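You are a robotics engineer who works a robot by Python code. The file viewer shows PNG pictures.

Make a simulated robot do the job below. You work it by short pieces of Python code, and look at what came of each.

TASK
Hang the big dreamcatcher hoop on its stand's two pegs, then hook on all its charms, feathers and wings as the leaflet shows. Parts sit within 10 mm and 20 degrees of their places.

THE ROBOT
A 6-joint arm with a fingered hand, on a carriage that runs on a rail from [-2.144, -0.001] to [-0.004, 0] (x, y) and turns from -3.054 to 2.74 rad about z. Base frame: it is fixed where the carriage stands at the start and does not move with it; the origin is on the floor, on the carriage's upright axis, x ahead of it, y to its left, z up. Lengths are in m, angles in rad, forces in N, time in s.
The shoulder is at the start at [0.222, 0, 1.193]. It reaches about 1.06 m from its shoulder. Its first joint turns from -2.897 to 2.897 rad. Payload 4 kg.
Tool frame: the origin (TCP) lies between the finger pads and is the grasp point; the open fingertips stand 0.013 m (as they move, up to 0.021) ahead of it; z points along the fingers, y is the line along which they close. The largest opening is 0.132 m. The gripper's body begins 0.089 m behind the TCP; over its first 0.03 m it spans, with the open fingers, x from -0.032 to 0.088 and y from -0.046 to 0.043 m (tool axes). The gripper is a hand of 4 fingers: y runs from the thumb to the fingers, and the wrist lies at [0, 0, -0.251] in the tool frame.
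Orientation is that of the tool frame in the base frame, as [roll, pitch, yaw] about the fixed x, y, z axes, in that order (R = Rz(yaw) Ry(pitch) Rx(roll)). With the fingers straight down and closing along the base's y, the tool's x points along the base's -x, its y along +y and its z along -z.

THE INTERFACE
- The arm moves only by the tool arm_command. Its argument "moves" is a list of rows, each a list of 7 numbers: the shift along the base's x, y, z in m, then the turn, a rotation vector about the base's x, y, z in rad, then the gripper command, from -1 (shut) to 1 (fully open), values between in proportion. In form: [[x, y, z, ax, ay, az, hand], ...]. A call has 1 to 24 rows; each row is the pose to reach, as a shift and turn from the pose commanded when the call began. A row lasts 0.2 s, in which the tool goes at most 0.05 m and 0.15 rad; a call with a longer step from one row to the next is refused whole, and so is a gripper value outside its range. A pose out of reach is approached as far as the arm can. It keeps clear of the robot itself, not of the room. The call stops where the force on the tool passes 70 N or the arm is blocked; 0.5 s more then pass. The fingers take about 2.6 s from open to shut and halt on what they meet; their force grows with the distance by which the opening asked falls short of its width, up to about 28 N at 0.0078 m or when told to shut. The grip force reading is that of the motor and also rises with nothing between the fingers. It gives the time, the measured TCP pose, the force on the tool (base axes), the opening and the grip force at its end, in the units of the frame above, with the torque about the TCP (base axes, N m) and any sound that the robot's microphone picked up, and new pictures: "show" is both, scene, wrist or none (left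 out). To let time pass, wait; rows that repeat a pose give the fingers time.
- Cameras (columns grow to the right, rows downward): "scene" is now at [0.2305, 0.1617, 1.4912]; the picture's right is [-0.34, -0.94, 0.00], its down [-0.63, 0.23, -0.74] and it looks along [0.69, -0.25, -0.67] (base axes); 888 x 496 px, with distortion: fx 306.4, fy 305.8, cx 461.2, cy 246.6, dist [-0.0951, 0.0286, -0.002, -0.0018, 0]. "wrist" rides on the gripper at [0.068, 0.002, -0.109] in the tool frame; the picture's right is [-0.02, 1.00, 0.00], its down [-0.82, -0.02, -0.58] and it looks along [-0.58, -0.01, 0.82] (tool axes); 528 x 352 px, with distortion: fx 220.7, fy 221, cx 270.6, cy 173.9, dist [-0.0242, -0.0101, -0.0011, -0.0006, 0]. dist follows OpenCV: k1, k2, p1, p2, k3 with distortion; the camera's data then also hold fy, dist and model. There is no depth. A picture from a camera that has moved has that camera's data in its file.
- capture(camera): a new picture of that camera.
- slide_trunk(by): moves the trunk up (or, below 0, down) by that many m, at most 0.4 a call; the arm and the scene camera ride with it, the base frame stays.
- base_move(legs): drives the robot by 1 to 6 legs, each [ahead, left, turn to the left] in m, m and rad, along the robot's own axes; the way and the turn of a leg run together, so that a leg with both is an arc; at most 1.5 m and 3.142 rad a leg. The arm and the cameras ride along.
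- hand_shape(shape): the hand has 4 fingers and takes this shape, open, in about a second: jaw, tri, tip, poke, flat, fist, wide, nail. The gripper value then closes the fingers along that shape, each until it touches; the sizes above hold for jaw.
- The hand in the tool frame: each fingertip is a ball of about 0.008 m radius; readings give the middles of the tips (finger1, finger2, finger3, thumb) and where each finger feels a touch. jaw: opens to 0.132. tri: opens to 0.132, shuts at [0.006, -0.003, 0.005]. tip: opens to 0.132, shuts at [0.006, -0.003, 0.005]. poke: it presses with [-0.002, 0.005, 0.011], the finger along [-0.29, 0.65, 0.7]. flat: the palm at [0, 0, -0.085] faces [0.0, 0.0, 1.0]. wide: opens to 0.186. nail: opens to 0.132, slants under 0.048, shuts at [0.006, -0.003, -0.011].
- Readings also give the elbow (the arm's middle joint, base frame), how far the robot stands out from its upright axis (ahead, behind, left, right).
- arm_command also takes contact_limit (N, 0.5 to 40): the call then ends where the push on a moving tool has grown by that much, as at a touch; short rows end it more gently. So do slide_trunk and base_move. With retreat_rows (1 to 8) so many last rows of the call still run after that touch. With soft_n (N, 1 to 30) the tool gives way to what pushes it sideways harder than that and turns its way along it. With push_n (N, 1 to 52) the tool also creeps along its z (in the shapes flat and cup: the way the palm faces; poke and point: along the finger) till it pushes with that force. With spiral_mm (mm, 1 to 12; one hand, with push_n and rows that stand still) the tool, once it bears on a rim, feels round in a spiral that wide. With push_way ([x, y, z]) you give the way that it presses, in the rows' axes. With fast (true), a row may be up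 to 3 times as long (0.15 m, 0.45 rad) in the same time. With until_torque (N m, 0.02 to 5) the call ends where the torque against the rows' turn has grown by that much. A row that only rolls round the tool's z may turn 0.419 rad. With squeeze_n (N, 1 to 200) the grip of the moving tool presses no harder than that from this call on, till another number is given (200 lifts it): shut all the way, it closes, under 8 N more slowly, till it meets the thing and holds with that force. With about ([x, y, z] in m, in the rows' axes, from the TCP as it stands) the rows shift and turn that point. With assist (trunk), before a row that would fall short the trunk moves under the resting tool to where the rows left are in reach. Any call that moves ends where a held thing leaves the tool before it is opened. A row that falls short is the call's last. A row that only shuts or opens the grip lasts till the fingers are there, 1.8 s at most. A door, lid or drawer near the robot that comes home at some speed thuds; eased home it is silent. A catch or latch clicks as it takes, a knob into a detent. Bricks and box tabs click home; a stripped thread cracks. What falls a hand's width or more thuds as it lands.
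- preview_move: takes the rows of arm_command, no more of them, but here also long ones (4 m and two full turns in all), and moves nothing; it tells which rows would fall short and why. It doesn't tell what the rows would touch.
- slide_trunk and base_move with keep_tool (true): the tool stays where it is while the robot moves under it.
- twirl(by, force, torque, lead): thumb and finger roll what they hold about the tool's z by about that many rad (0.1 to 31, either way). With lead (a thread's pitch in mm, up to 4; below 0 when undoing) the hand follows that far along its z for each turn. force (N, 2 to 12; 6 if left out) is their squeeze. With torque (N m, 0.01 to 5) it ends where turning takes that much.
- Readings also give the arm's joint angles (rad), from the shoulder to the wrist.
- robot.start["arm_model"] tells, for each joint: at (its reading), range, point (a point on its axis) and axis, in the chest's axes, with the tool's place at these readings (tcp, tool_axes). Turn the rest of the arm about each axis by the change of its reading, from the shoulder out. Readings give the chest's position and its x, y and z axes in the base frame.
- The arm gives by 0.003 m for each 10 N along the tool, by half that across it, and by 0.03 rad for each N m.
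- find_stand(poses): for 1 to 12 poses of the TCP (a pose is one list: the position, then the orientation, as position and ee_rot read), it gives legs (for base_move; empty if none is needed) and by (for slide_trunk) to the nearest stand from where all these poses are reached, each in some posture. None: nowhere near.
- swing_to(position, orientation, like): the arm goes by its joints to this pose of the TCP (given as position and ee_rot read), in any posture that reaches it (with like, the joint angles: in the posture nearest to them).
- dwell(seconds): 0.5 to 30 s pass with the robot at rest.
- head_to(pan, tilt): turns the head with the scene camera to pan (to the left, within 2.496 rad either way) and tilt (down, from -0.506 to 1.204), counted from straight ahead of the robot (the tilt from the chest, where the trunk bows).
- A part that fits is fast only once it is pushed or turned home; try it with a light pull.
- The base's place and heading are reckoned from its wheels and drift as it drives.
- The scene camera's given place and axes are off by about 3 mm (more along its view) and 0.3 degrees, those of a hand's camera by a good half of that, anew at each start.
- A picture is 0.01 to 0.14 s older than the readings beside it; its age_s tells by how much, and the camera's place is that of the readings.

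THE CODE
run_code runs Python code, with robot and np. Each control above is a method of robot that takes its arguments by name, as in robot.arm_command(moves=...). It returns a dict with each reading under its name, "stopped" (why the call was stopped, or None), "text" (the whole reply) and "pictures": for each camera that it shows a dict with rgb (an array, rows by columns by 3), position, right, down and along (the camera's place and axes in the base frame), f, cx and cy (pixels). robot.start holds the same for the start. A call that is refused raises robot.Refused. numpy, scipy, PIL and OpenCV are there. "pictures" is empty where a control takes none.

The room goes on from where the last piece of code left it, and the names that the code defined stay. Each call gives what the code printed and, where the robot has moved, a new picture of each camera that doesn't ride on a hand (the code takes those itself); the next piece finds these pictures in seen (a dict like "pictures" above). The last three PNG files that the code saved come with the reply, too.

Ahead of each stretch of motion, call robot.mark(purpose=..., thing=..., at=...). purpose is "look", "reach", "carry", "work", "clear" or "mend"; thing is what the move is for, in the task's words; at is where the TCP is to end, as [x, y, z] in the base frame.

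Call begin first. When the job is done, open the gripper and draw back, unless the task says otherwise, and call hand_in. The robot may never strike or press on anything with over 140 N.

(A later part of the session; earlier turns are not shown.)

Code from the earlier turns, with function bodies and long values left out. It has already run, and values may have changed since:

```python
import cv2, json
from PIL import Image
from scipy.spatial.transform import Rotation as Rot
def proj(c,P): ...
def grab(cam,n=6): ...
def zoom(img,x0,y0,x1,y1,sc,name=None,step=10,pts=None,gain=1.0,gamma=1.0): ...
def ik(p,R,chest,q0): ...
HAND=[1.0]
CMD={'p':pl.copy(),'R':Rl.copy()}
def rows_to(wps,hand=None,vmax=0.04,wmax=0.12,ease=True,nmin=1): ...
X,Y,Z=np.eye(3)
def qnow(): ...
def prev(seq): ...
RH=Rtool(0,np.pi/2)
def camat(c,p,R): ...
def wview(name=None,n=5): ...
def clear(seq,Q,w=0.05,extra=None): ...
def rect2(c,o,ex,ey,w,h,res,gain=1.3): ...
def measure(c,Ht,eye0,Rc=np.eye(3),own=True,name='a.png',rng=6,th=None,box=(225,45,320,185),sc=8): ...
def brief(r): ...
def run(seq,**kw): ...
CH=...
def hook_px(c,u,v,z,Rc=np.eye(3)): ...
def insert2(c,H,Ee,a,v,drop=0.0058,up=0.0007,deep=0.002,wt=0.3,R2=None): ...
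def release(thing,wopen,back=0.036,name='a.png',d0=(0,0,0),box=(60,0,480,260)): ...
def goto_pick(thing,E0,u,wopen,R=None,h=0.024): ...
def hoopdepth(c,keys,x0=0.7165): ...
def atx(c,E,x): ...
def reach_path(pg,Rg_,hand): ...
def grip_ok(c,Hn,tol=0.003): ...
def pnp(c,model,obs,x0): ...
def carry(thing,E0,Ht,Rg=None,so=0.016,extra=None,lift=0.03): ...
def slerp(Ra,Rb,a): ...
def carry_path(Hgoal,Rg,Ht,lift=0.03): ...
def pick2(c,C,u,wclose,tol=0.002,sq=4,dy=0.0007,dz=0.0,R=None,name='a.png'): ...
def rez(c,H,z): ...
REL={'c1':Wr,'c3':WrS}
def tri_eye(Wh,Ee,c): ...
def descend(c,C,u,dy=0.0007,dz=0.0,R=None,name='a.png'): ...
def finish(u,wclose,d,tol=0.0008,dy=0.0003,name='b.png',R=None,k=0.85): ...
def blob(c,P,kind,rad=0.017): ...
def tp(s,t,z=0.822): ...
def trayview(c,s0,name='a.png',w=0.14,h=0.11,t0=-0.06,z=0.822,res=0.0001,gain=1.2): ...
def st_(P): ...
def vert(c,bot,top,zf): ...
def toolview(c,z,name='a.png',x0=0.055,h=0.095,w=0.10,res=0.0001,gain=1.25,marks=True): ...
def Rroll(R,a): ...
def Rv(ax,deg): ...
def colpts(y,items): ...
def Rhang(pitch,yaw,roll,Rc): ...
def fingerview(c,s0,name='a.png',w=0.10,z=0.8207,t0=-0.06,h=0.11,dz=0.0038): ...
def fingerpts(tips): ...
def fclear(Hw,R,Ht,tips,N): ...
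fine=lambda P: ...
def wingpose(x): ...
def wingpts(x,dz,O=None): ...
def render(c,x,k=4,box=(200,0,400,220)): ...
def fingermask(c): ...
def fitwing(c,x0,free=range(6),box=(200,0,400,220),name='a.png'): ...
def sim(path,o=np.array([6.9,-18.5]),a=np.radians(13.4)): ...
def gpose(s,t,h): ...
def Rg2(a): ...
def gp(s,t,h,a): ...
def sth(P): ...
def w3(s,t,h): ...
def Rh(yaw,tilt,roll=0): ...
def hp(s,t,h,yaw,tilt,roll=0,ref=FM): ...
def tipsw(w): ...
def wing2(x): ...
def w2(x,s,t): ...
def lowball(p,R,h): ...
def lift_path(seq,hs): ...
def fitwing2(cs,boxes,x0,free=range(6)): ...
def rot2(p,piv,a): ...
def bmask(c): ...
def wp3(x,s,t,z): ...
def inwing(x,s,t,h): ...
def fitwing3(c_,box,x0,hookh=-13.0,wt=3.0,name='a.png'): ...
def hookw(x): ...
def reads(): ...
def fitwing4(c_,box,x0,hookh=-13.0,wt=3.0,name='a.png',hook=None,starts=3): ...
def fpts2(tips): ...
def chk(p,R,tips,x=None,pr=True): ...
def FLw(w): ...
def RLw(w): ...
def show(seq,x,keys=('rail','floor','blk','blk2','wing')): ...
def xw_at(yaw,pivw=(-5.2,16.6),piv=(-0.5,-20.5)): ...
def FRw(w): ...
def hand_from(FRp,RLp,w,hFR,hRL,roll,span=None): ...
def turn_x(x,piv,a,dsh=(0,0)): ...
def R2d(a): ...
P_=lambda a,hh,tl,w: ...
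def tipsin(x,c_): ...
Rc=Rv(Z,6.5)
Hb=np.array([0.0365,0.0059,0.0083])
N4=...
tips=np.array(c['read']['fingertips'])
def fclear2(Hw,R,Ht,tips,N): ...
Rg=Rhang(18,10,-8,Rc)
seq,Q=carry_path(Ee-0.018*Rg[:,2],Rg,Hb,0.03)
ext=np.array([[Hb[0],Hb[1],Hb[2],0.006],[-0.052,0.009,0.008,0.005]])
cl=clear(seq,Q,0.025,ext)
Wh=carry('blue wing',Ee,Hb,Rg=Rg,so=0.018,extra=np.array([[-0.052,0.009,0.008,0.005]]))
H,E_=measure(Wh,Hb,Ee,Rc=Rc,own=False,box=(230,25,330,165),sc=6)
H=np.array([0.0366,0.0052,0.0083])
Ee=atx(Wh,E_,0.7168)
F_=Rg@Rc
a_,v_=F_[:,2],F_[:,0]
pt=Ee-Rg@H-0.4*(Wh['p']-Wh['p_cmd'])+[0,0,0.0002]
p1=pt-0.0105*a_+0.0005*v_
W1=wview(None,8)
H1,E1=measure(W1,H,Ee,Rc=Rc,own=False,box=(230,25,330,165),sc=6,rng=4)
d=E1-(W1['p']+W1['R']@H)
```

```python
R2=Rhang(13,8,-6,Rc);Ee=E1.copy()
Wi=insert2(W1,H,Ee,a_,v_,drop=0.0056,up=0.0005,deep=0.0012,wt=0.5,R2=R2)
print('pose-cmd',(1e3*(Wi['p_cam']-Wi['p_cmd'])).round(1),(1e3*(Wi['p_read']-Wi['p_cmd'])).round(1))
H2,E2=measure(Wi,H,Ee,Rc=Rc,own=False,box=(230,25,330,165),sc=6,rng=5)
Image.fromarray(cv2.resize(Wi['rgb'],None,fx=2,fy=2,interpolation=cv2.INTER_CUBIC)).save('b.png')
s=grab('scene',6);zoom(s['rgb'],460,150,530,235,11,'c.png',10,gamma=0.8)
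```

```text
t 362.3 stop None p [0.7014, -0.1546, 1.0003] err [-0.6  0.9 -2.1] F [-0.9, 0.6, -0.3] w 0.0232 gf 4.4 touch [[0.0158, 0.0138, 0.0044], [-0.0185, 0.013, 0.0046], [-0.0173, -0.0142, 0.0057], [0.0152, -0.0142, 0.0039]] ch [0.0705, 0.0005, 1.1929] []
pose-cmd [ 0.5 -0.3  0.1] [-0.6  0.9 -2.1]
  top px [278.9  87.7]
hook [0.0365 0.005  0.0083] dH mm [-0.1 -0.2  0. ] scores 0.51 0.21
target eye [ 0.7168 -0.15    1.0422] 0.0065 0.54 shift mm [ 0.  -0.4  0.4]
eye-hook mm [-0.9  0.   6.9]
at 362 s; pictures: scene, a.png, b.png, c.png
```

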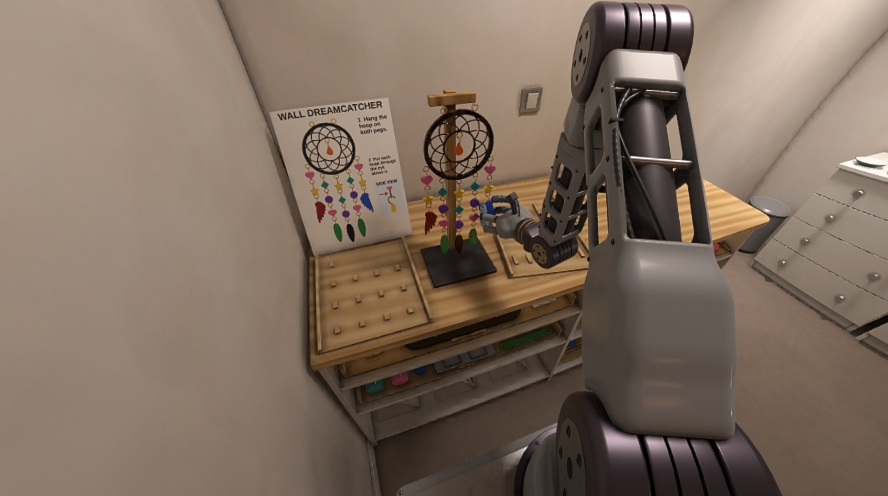

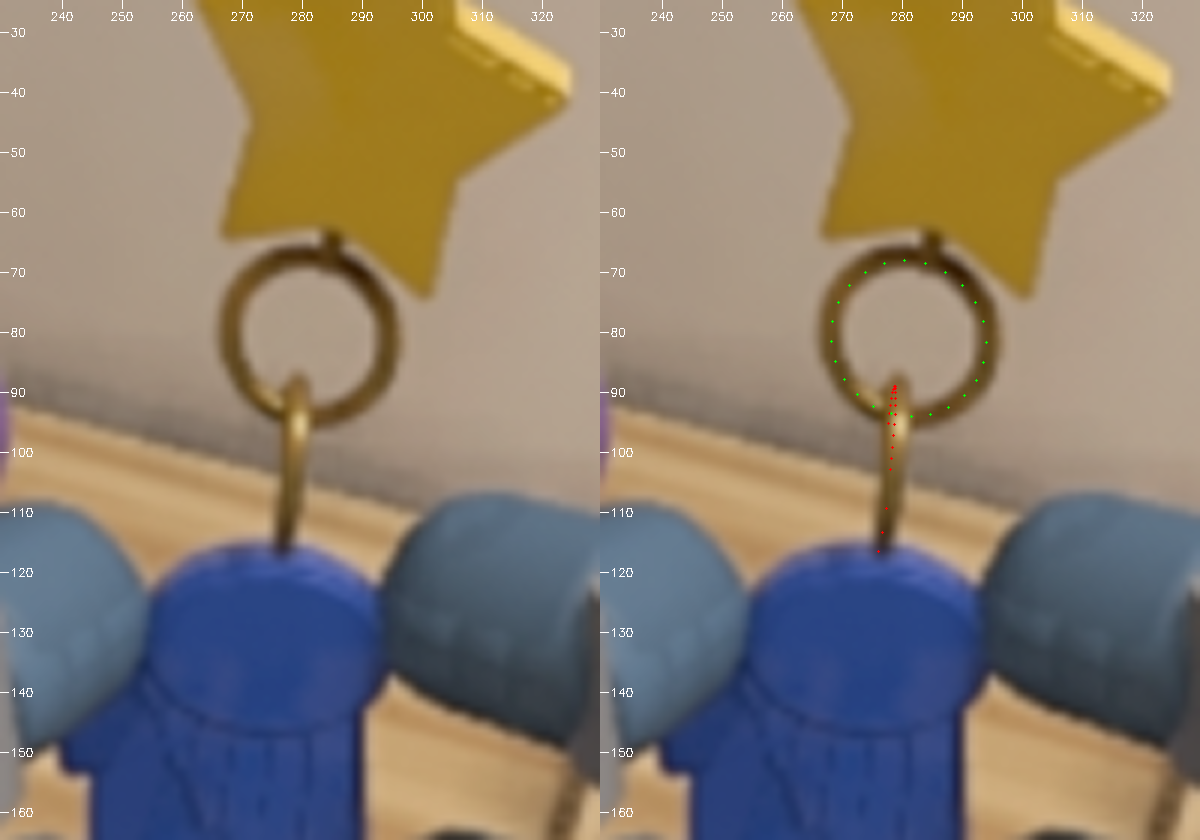

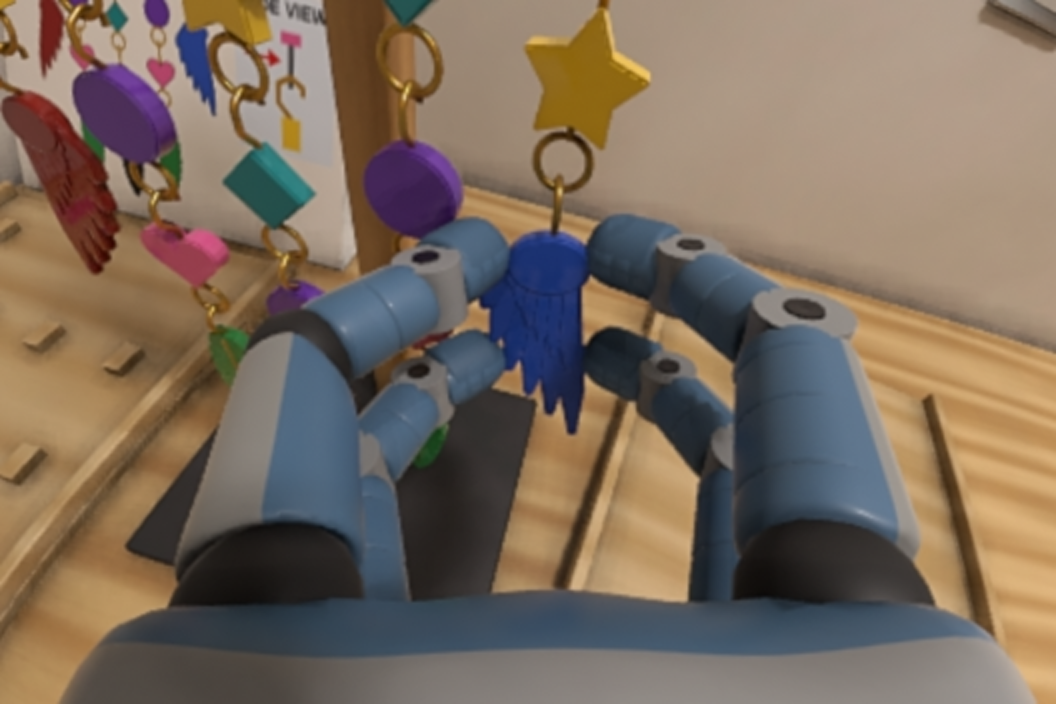

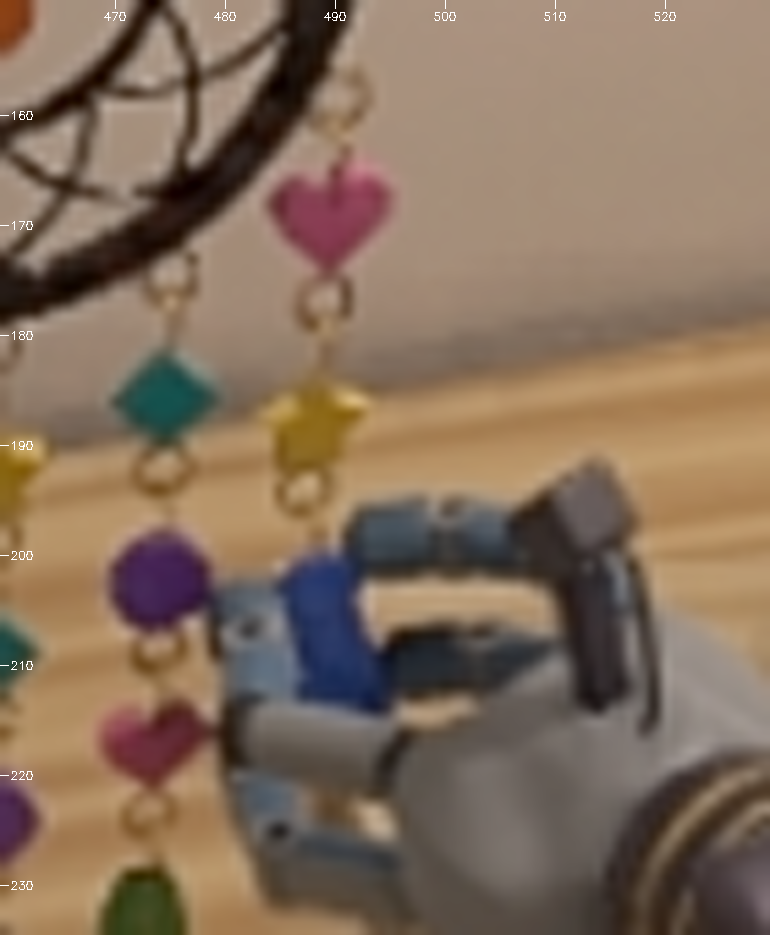

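```python
R=CMD['R'].copy();p=CMD['p'].copy();R3=Rhang(12,5.5,-5,Rc)
Hc=p+R@H;d=np.array([-0.0028,-0.0048,0.0006])
seq=[]
for a in(0.5,1.0):
    Ra=slerp(R,R3,a);seq.append((Hc+a*d-Ra@H,Ra,HAND[0]))
print(fclear2(Wi['p']+Wi['R']@H+d,R3,H,tips,N4), fclear2(Wi['p']+Wi['R']@H+d,R3,H,tipsw(0.034),N4))
r=run(seq)
Wj=wview(None,8);print('pose-cmd',(1e3*(Wj['p_cam']-Wj['p_cmd'])).round(1),(1e3*(Wj['p_read']-Wj['p_cmd'])).round(1))
H3,E3=measure(Wj,H,E2+d*[0.7,0.8,0],Rc=Rc,own=False,box=(230,25,330,165),sc=6,rng=5)
s=grab('scene',6);zoom(s['rgb'],460,150,530,235,11,'c.png',10,gamma=0.8)
```

```text
[41.9 47.2  8.4  3.2] [45.9 53.1  6.8 -0.7]
t 363.1 stop None p [0.6992, -0.1595, 1.0012] err [-0.3 -0.6 -1.4] F [0.3, 0.3, 0.3] w 0.0232 gf 5.3 touch [[0.0163, 0.0141, 0.0041], [-0.0176, 0.0129, 0.0045], [-0.017, -0.0148, 0.0043], [0.0142, -0.0148, 0.0048]] ch [0.0705, 0.0005, 1.1928] []
pose-cmd [-0.3 -0.9 -1.7] [-0.3 -0.6 -1.4]
  top px [278.7  87.8]
hook [0.0365 0.0049 0.0083] dH mm [-0.1 -0.3  0. ] scores 0.48 0.23
target eye [ 0.7148 -0.1543  1.0414] 0.0066 0.7 shift mm [ 0.  -0.5 -0.8]
eye-hook mm [0.2 1.4 6.1]
at 363 s; pictures: scene, a.png, c.png
```

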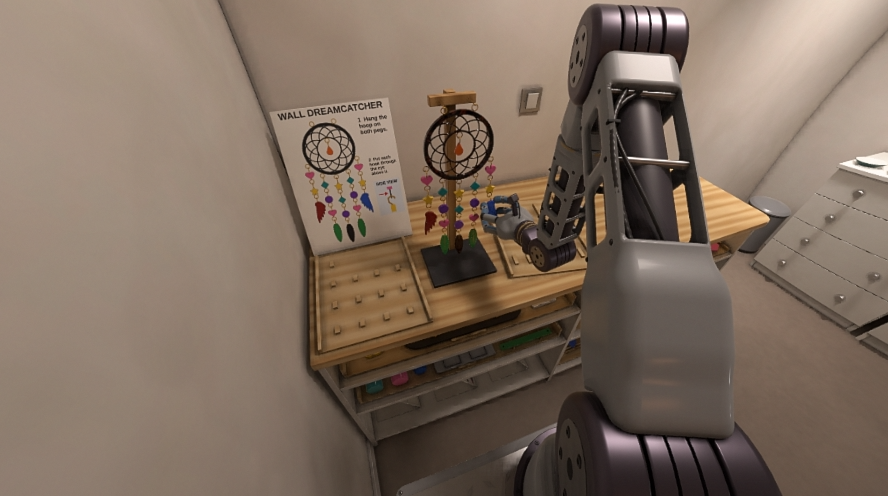

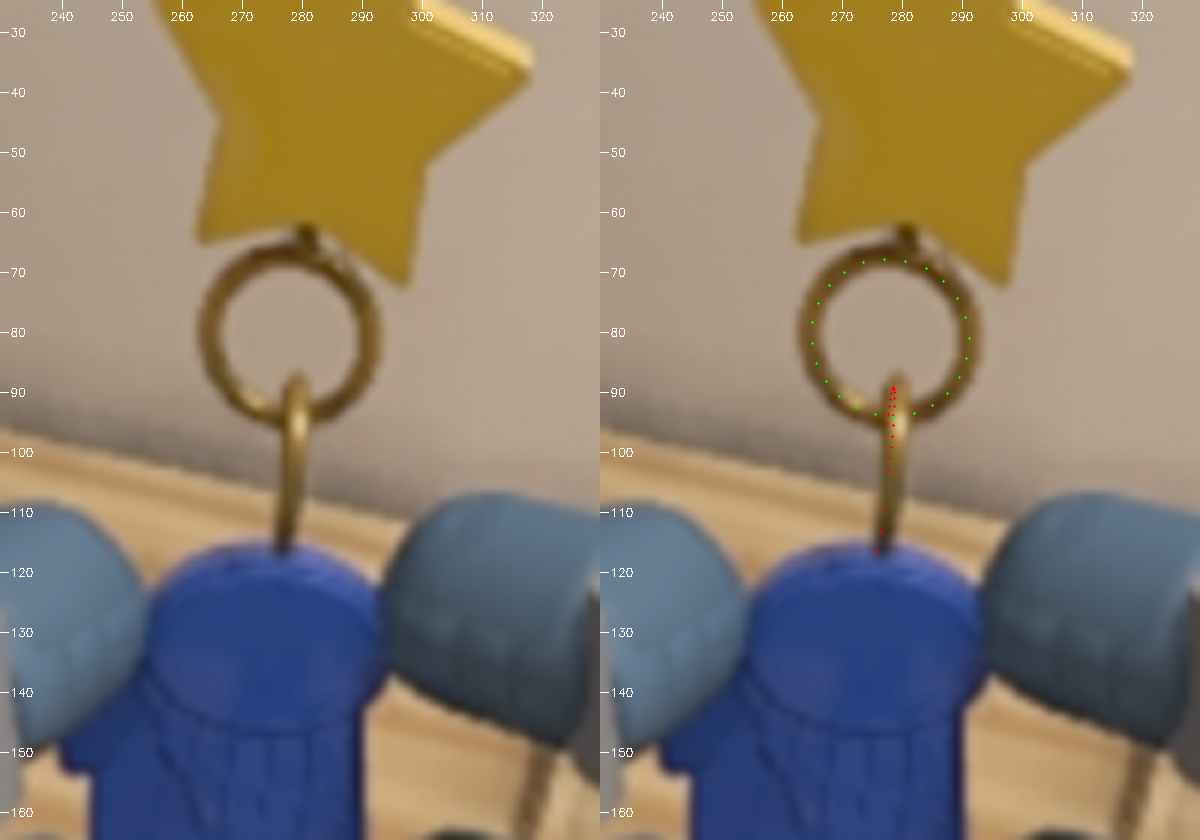

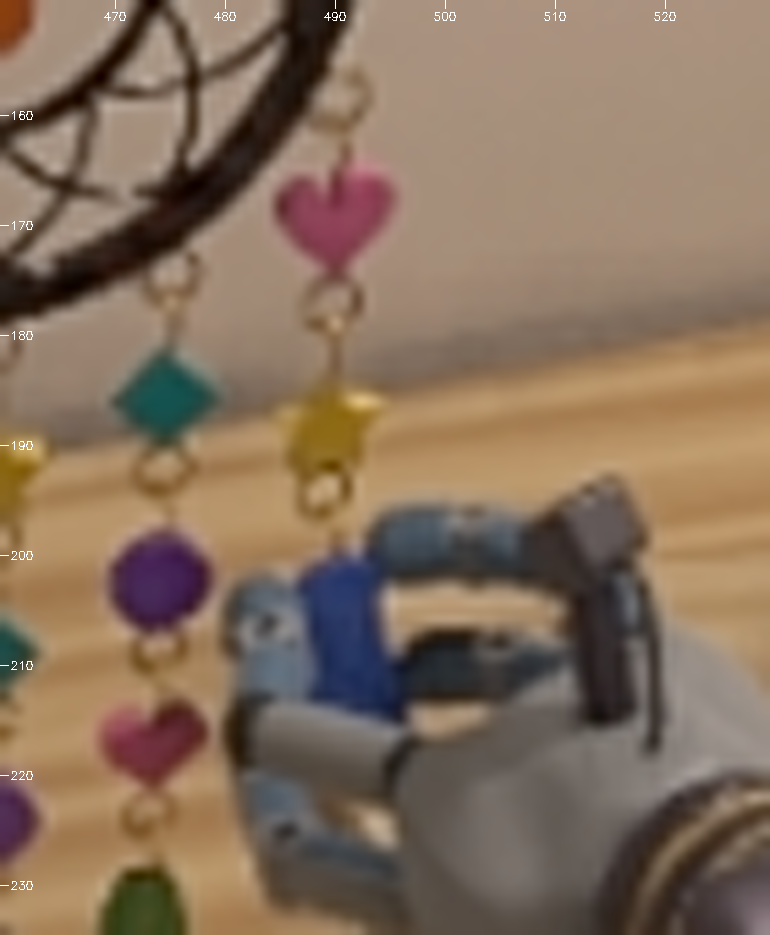

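```python
cR=release('blue wing',0.035,back=0.04,name='a.png');REL['c5b']=cR
s=grab('scene',6);zoom(s['rgb'],400,85,540,265,6,'c.png',10,gamma=0.8)
```

```text
t 365.3 stop None p [0.6602, -0.1603, 1.0057] err [ 0.4  0.5 -1.1] F [-0.2, 0.0, -0.1] w 0.0353 gf 0.1 touch None ch [0.0705, 0.0005, 1.1929] []
at 365 s; pictures: scene, a.png, c.png
```

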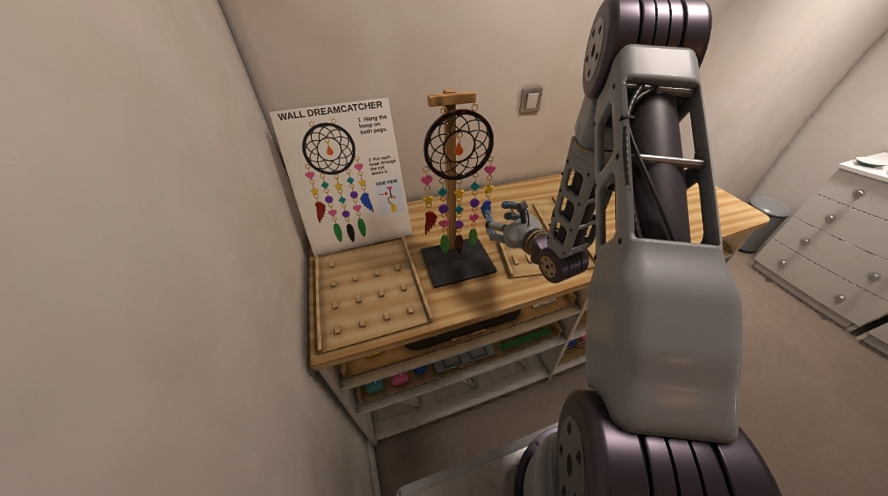

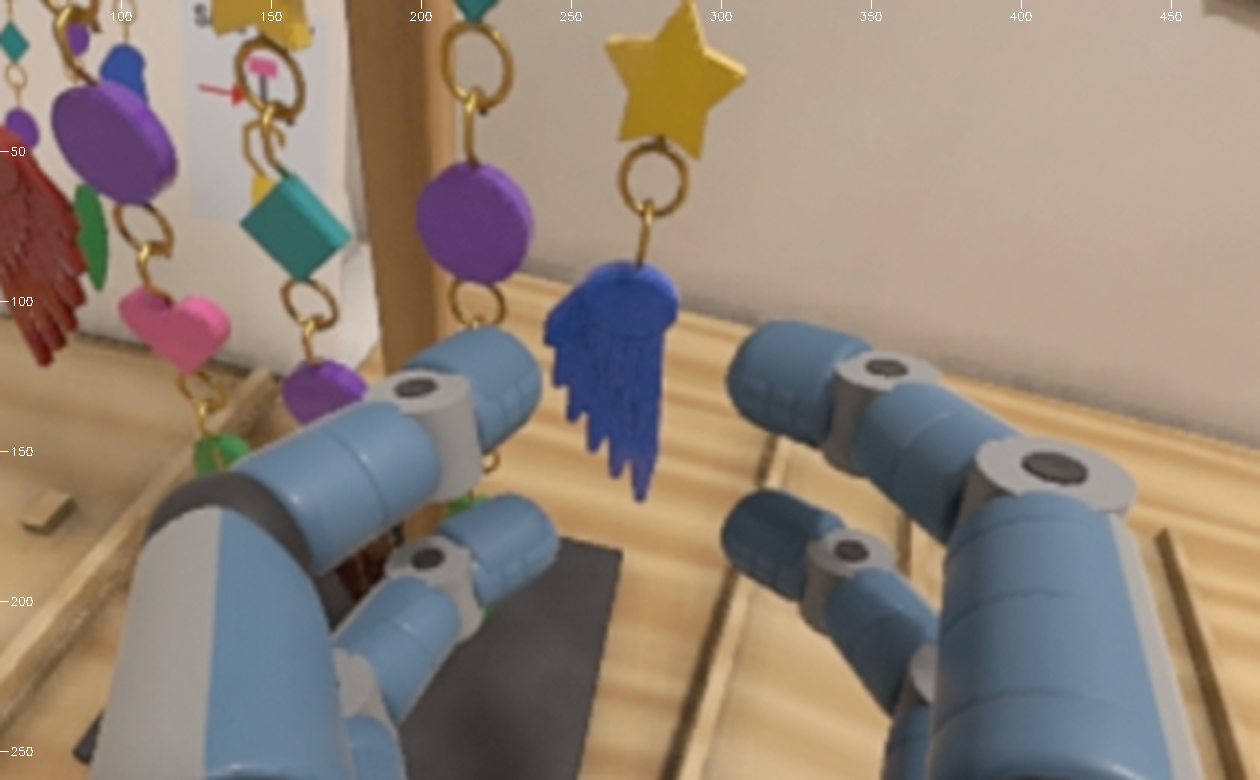

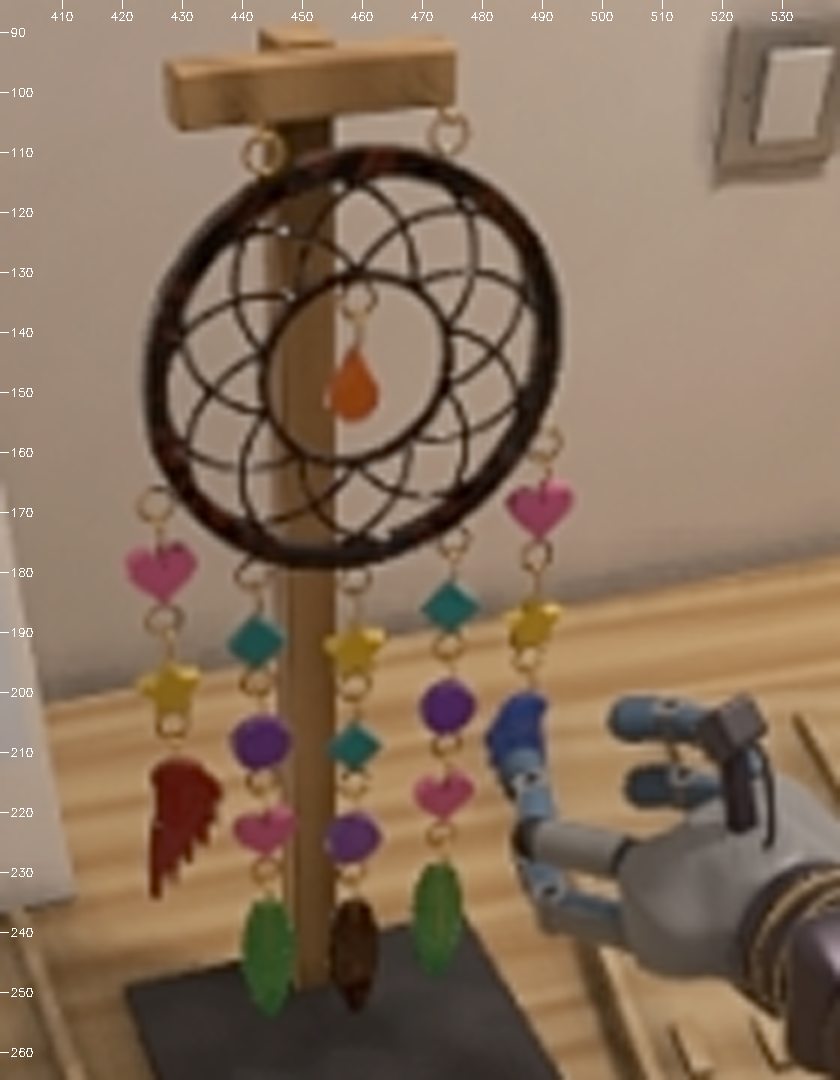

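```python
q0=qnow();print(q0,CMD['p'])
for pz in[((0.57,-0.16,1.04),(0,10)),((0.56,-0.14,1.06),(0,10)),((0.58,-0.13,1.05),(-3,8)),((0.55,-0.20,1.05),(0,20)),((0.58,-0.16,1.04),(3,12))]:
    p=np.array(pz[0]);R=Rv(Z,pz[1][1])@Rv(Y,pz[1][0])@RH;q,e=ik(p,R,CH,q0);cc=camat(cR,p,R)
    print(pz,q.round(2),round(e,4),proj(cc,np.array([[0.7175,-0.068,1.14],[0.7175,-0.068,0.86],[0.7175,0.02,1.0],[0.7175,-0.155,1.0]])).round(0).tolist())
    rows=[[*(p-CMD['p']),*Rot.from_matrix(R@CMD['R'].T).as_rotvec(),1.0]]
    print('   ',robot.preview_move(moves=[[float(x) for x in rows[0]]])['text'][:120].replace('\n',' '))
```

```text
[ 0.4922  0.8722  0.      2.2677 -0.5883 -1.36    1.371 ] [ 0.6598 -0.1608  1.0068]
((0.57, -0.16, 1.04), (0, 10)) [ 0.68  0.93  0.    2.42 -0.87 -1.71  1.41] 0.0 [[199.0, -17.0], [234.0, 203.0], [160.0, 120.0], [288.0, 126.0]]
    every row is in reach fingertips at the last pose, as now bent (base frame): [[0.579, -0.184, 1.057], [0.579, -0.184, 1.
((0.56, -0.14, 1.06), (0, 10)) [ 0.65  0.87  0.    2.5  -0.84 -1.73  1.4 ] 0.0 [[226.0, 8.0], [248.0, 209.0], [181.0, 131.0], [304.0, 138.0]]
    every row is in reach fingertips at the last pose, as now bent (base frame): [[0.569, -0.164, 1.077], [0.569, -0.164, 1.
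((0.58, -0.13, 1.05), (-3, 8)) [ 0.56  0.94  0.    2.46 -0.73 -1.82  1.4 ] 0.0 [[223.0, 4.0], [247.0, 222.0], [174.0, 139.0], [308.0, 144.0]]
    every row is in reach fingertips at the last pose, as now bent (base frame): [[0.587, -0.154, 1.067], [0.589, -0.155, 1.
((0.55, -0.2, 1.05), (0, 20)) [ 0.87  0.89  0.    2.3  -1.22 -1.59  1.52] 0.0 [[209.0, -1.0], [237.0, 192.0], [178.0, 113.0], [283.0, 125.0]]
    every row is in reach fingertips at the last pose, as now bent (base frame): [[0.563, -0.222, 1.067], [0.564, -0.222, 1.
((0.58, -0.16, 1.04), (3, 12)) [ 0.68  0.88  0.    2.4  -0.89 -1.61  1.46] 0.0 [[198.0, -30.0], [236.0, 199.0], [160.0, 114.0], [291.0, 123.0]]
    every row is in reach fingertips at the last pose, as now bent (base frame): [[0.591, -0.183, 1.057], [0.589, -0.184, 1.
at 365 s; pictures: scene
```

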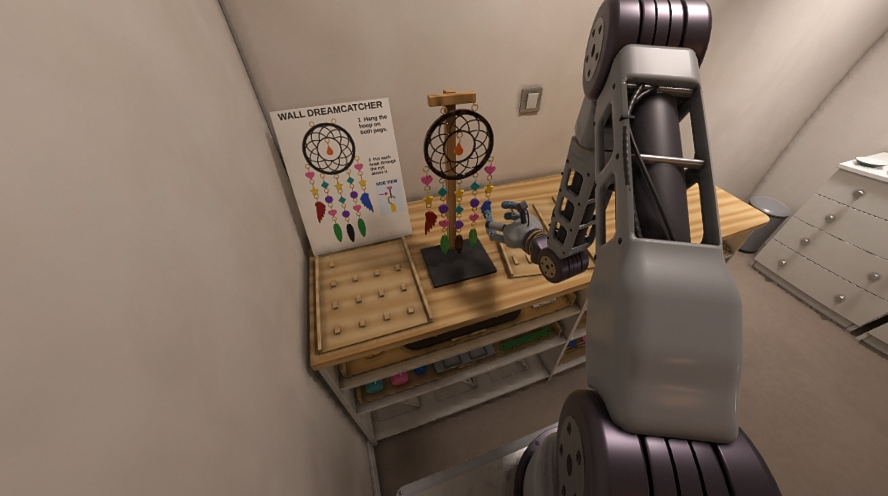

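```python
p=np.array([0.565,-0.145,1.058]);R=Rv(Z,16)@RH
robot.mark(purpose='clear',thing='dreamcatcher',at=p.tolist())
seq=rows_to([(p,R,1.0)],vmax=0.016,nmin=9)
t=prev(seq);assert t.startswith('every'),t
r=run(seq,squeeze_n=200)
cF=wview('final',8);print(r['joint angles'],r['width'])
im=rect2(cF,np.array([0.7175,0.045,1.17]),-Y,-Z,0.23,0.33,0.00028,1.25)
for j in range(1,33): cv2.putText(im,'%.2f'%(1.17-j*0.01),(2,int(j*0.01/0.00028)+4),0,0.38,(255,255,255),1)
for j in range(1,23,2): cv2.putText(im,'%d'%(45-j*10),(int(j*0.01/0.00028)-14,14),0,0.38,(255,255,255),1)
Image.fromarray(im).save('a.png')
Image.fromarray(cv2.resize(cF['rgb'],None,fx=2.5,fy=2.5,interpolation=cv2.INTER_CUBIC)).save('b.png')
s=grab('scene',10);sF=s;zoom(s['rgb'],270,85,520,265,6,'c.png',10,gamma=0.8)
```

```text
t 367.5 stop None p [0.5644, -0.144, 1.0559] err [-0.6  1.  -2.1] F [0.1, 0.4, -0.1] w 0.0835 gf 0.0 touch None ch [0.0706, 0.0005, 1.1928] []
[0.702, 0.876, 0.0, 2.424, -0.99, -1.66, 1.443] 0.0835
at 368 s; pictures: scene, a.png, b.png, c.png
```

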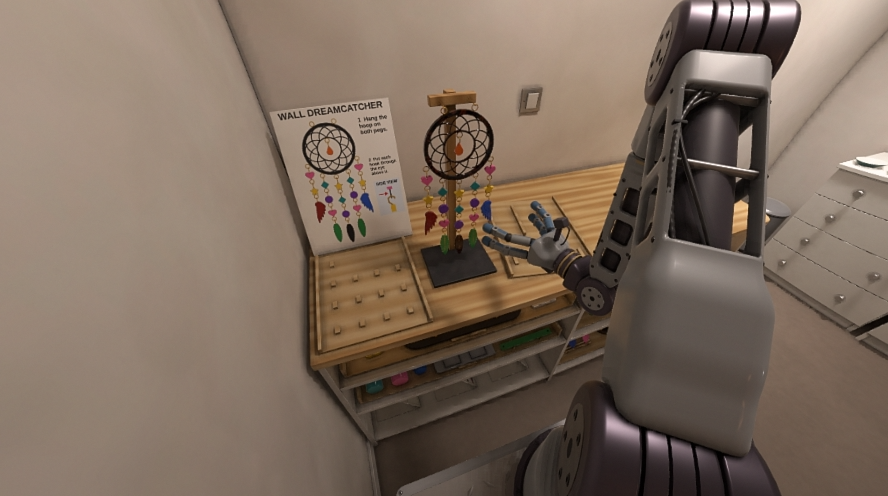

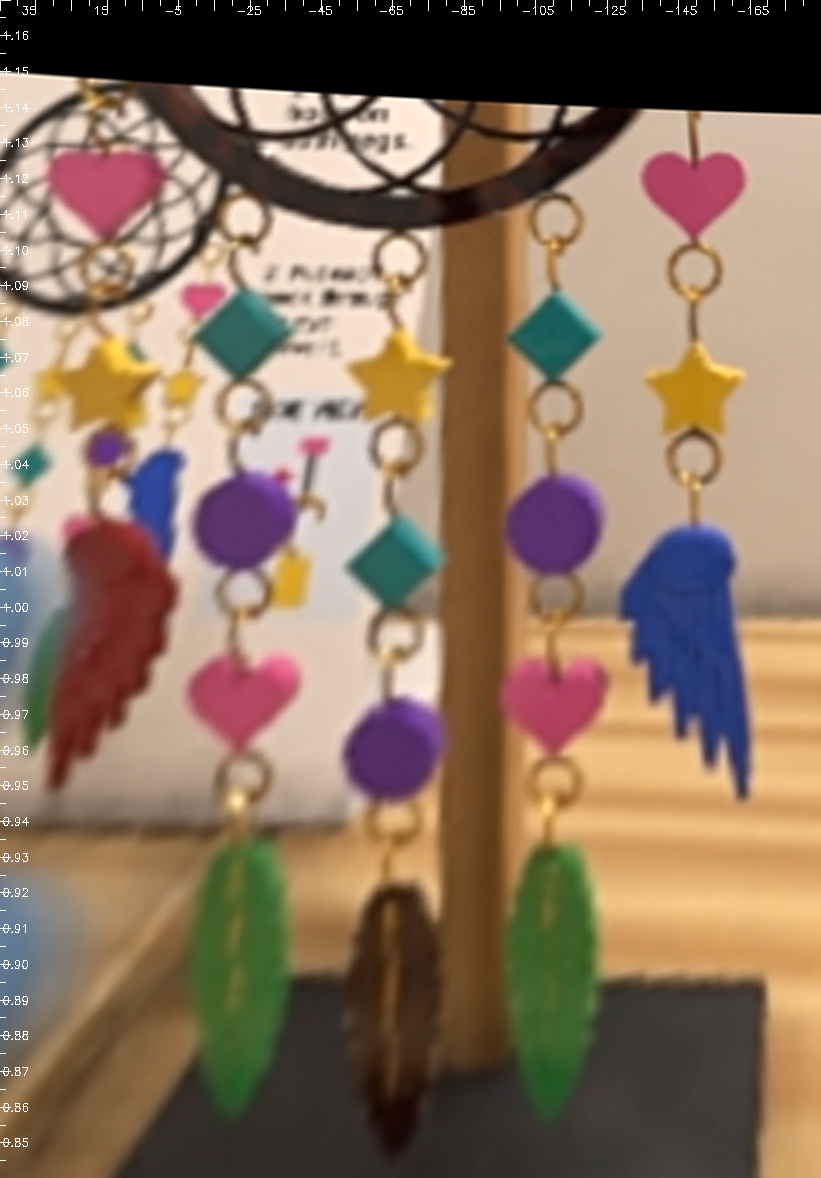

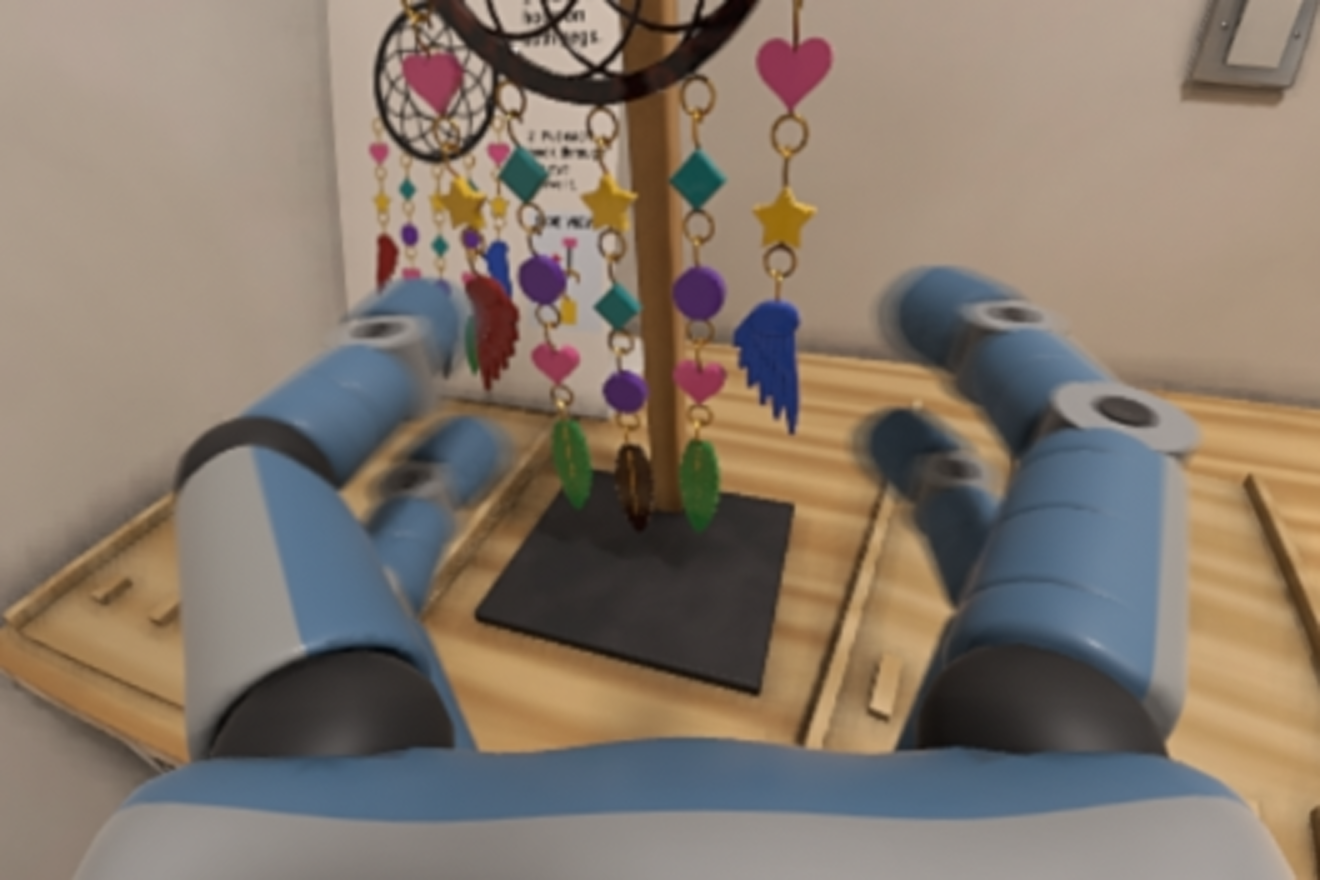

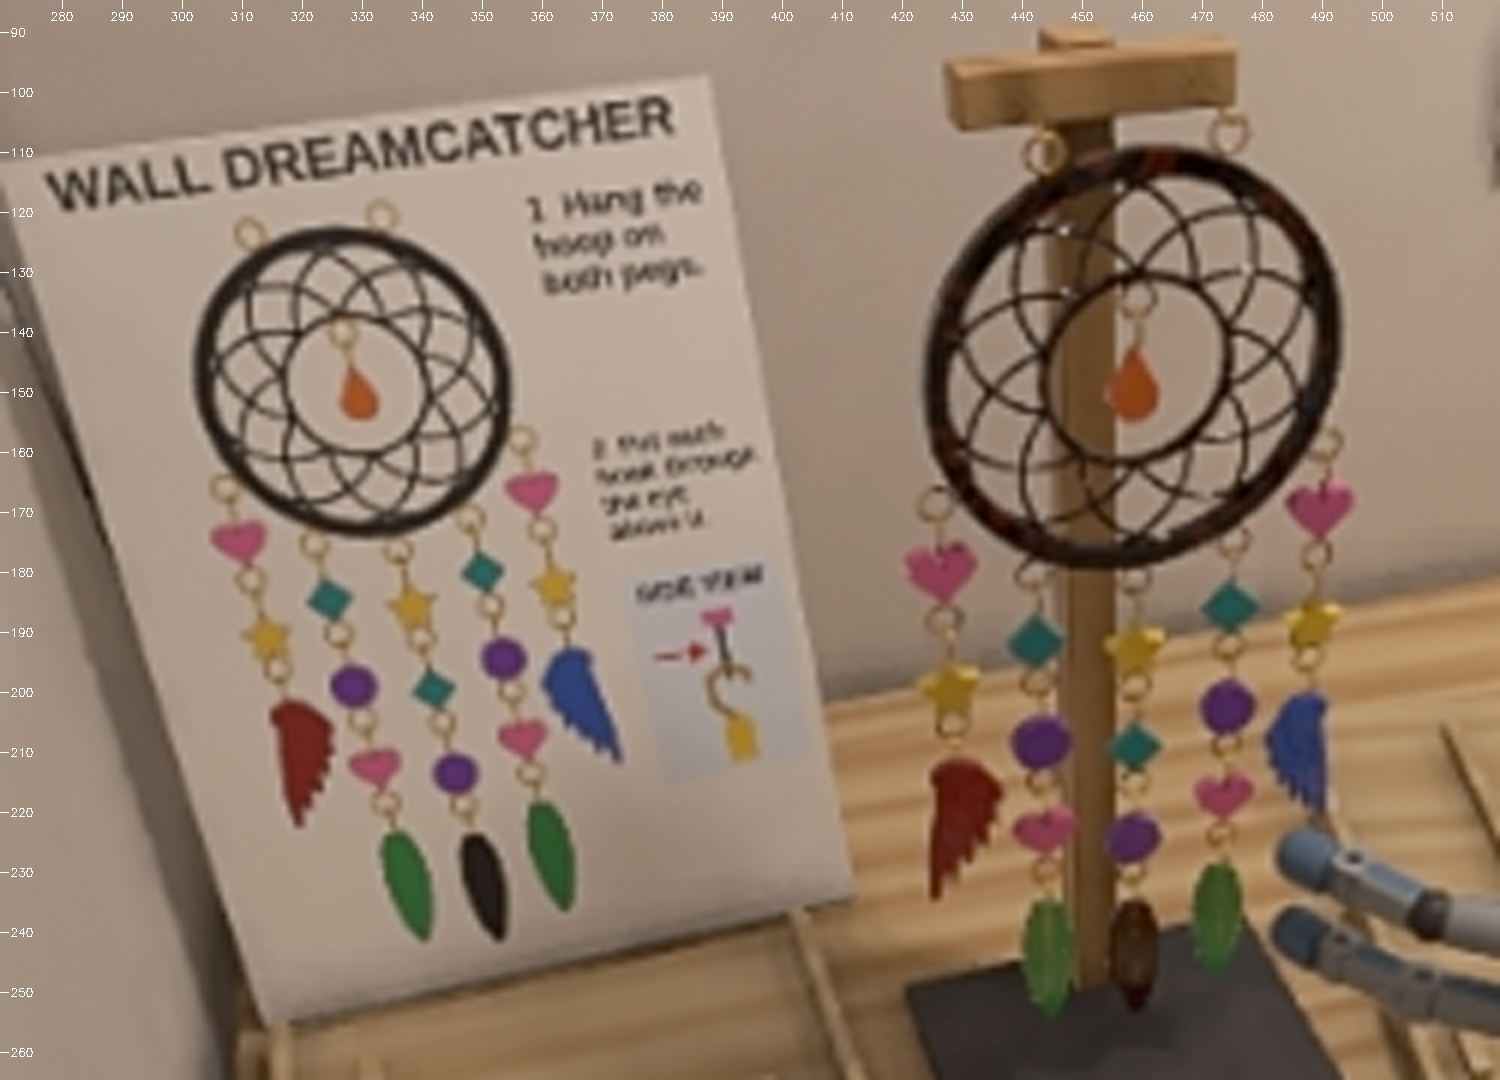

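```python
r=robot.dwell(seconds=1.5);last=r;print(r['t'],r['width'],r['contact_force'],r.get('touch'))
c1=wview(None,6);s1=grab('scene',12)
print('change since last scene picture',np.abs(s1['rgb'][90:260,415:497].astype(float)-sF['rgb'][90:260,415:497]).mean().round(2))
zoom(s1['rgb'],420,85,500,135,16,'a.png',10,gamma=0.8)
im=rect2(s1,np.array([0.7175,0.05,1.33]),-Y,-Z,0.24,0.50,0.0004,1.3)
im2=rect2(c1,np.array([0.7175,0.05,1.33]),-Y,-Z,0.24,0.50,0.0004,1.25)
for I in(im,im2):
    for j in range(1,25): cv2.putText(I,'%.2f'%(1.33-j*0.02),(2,j*50+4),0,0.38,(255,255,255),1)
Image.fromarray(np.hstack([im,im2])).save('b.png')
zoom(s1['rgb'],290,170,620,370,4,'c.png',50,gamma=0.85)
```

```text
369.6 0.1316 [-0.1, -0.2, -0.8] None
change since last scene picture 0.64
at 370 s; pictures: scene, a.png, b.png, c.png
```

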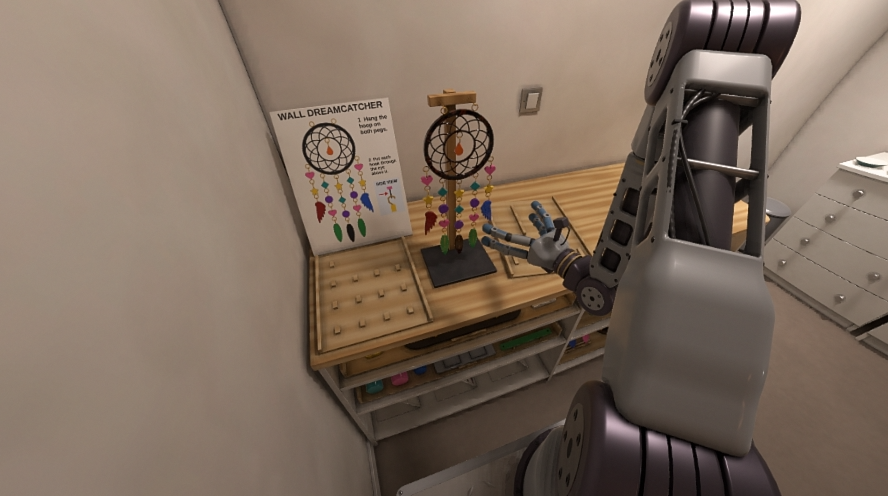

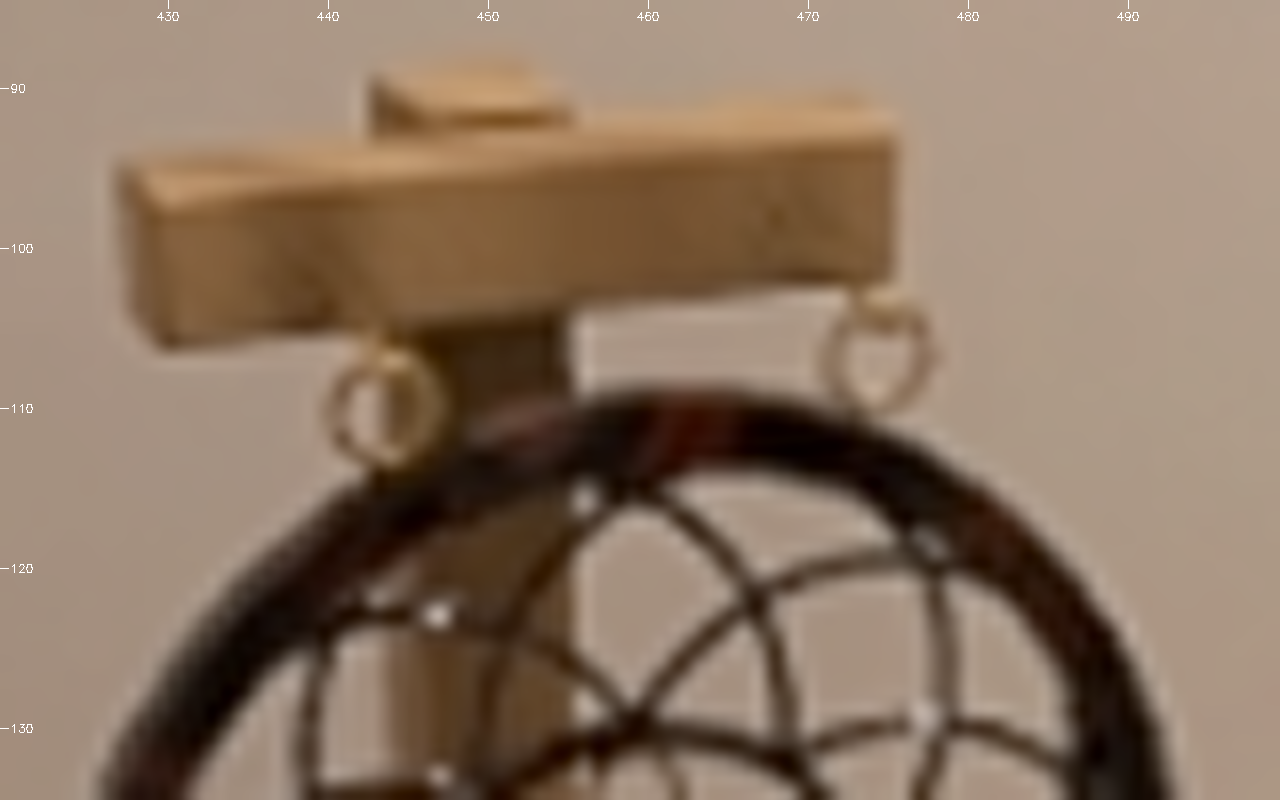

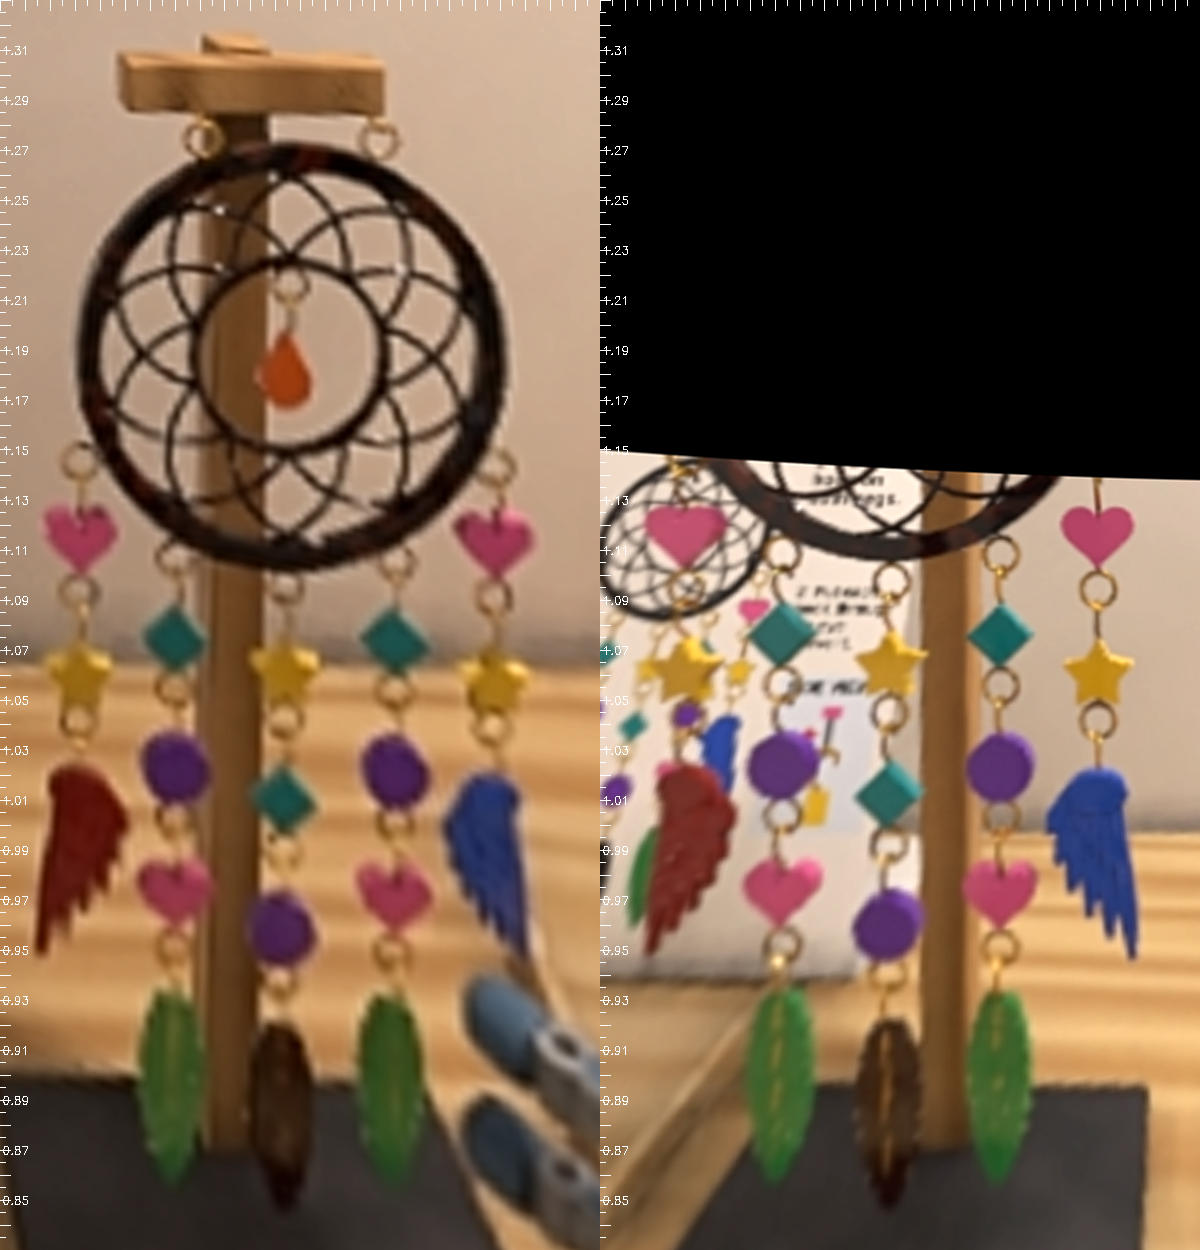

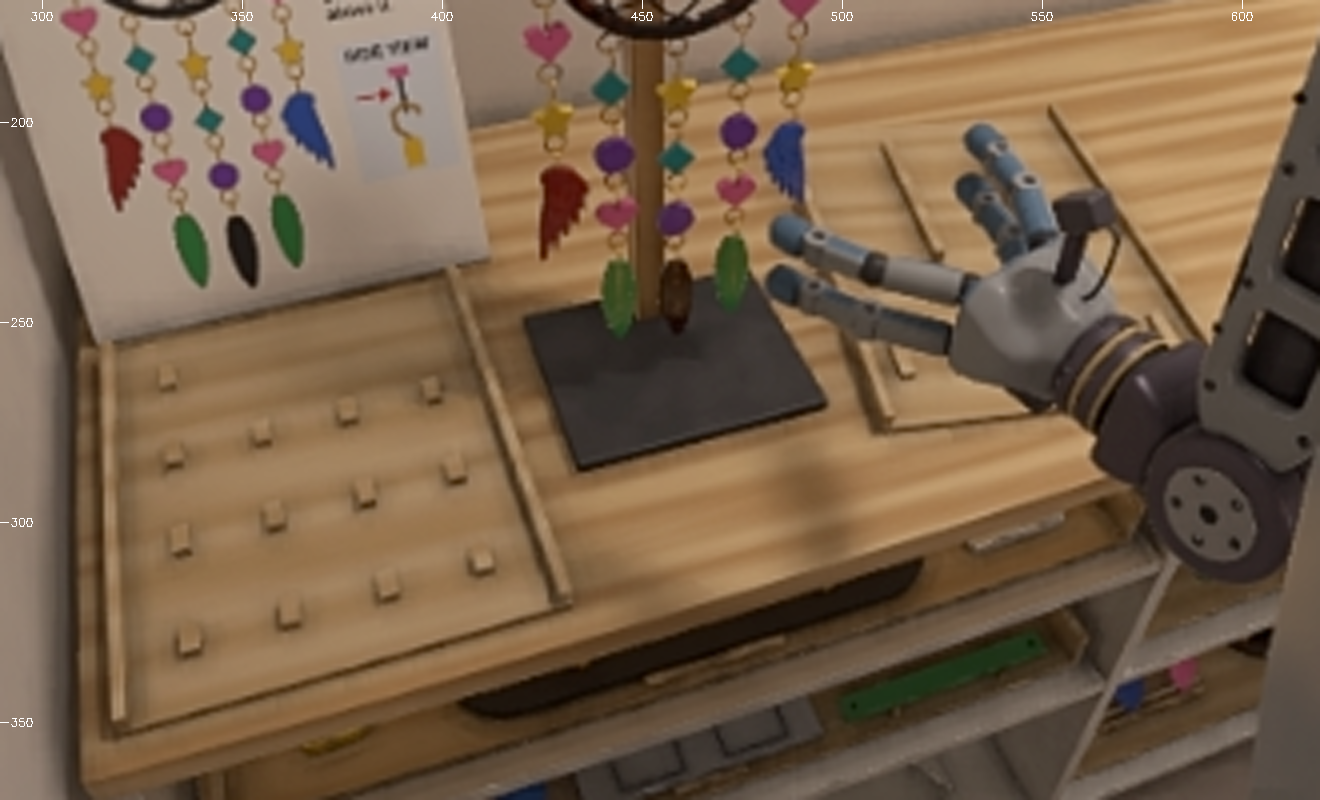

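Request:
hand_in()

```text
Handed in.
```

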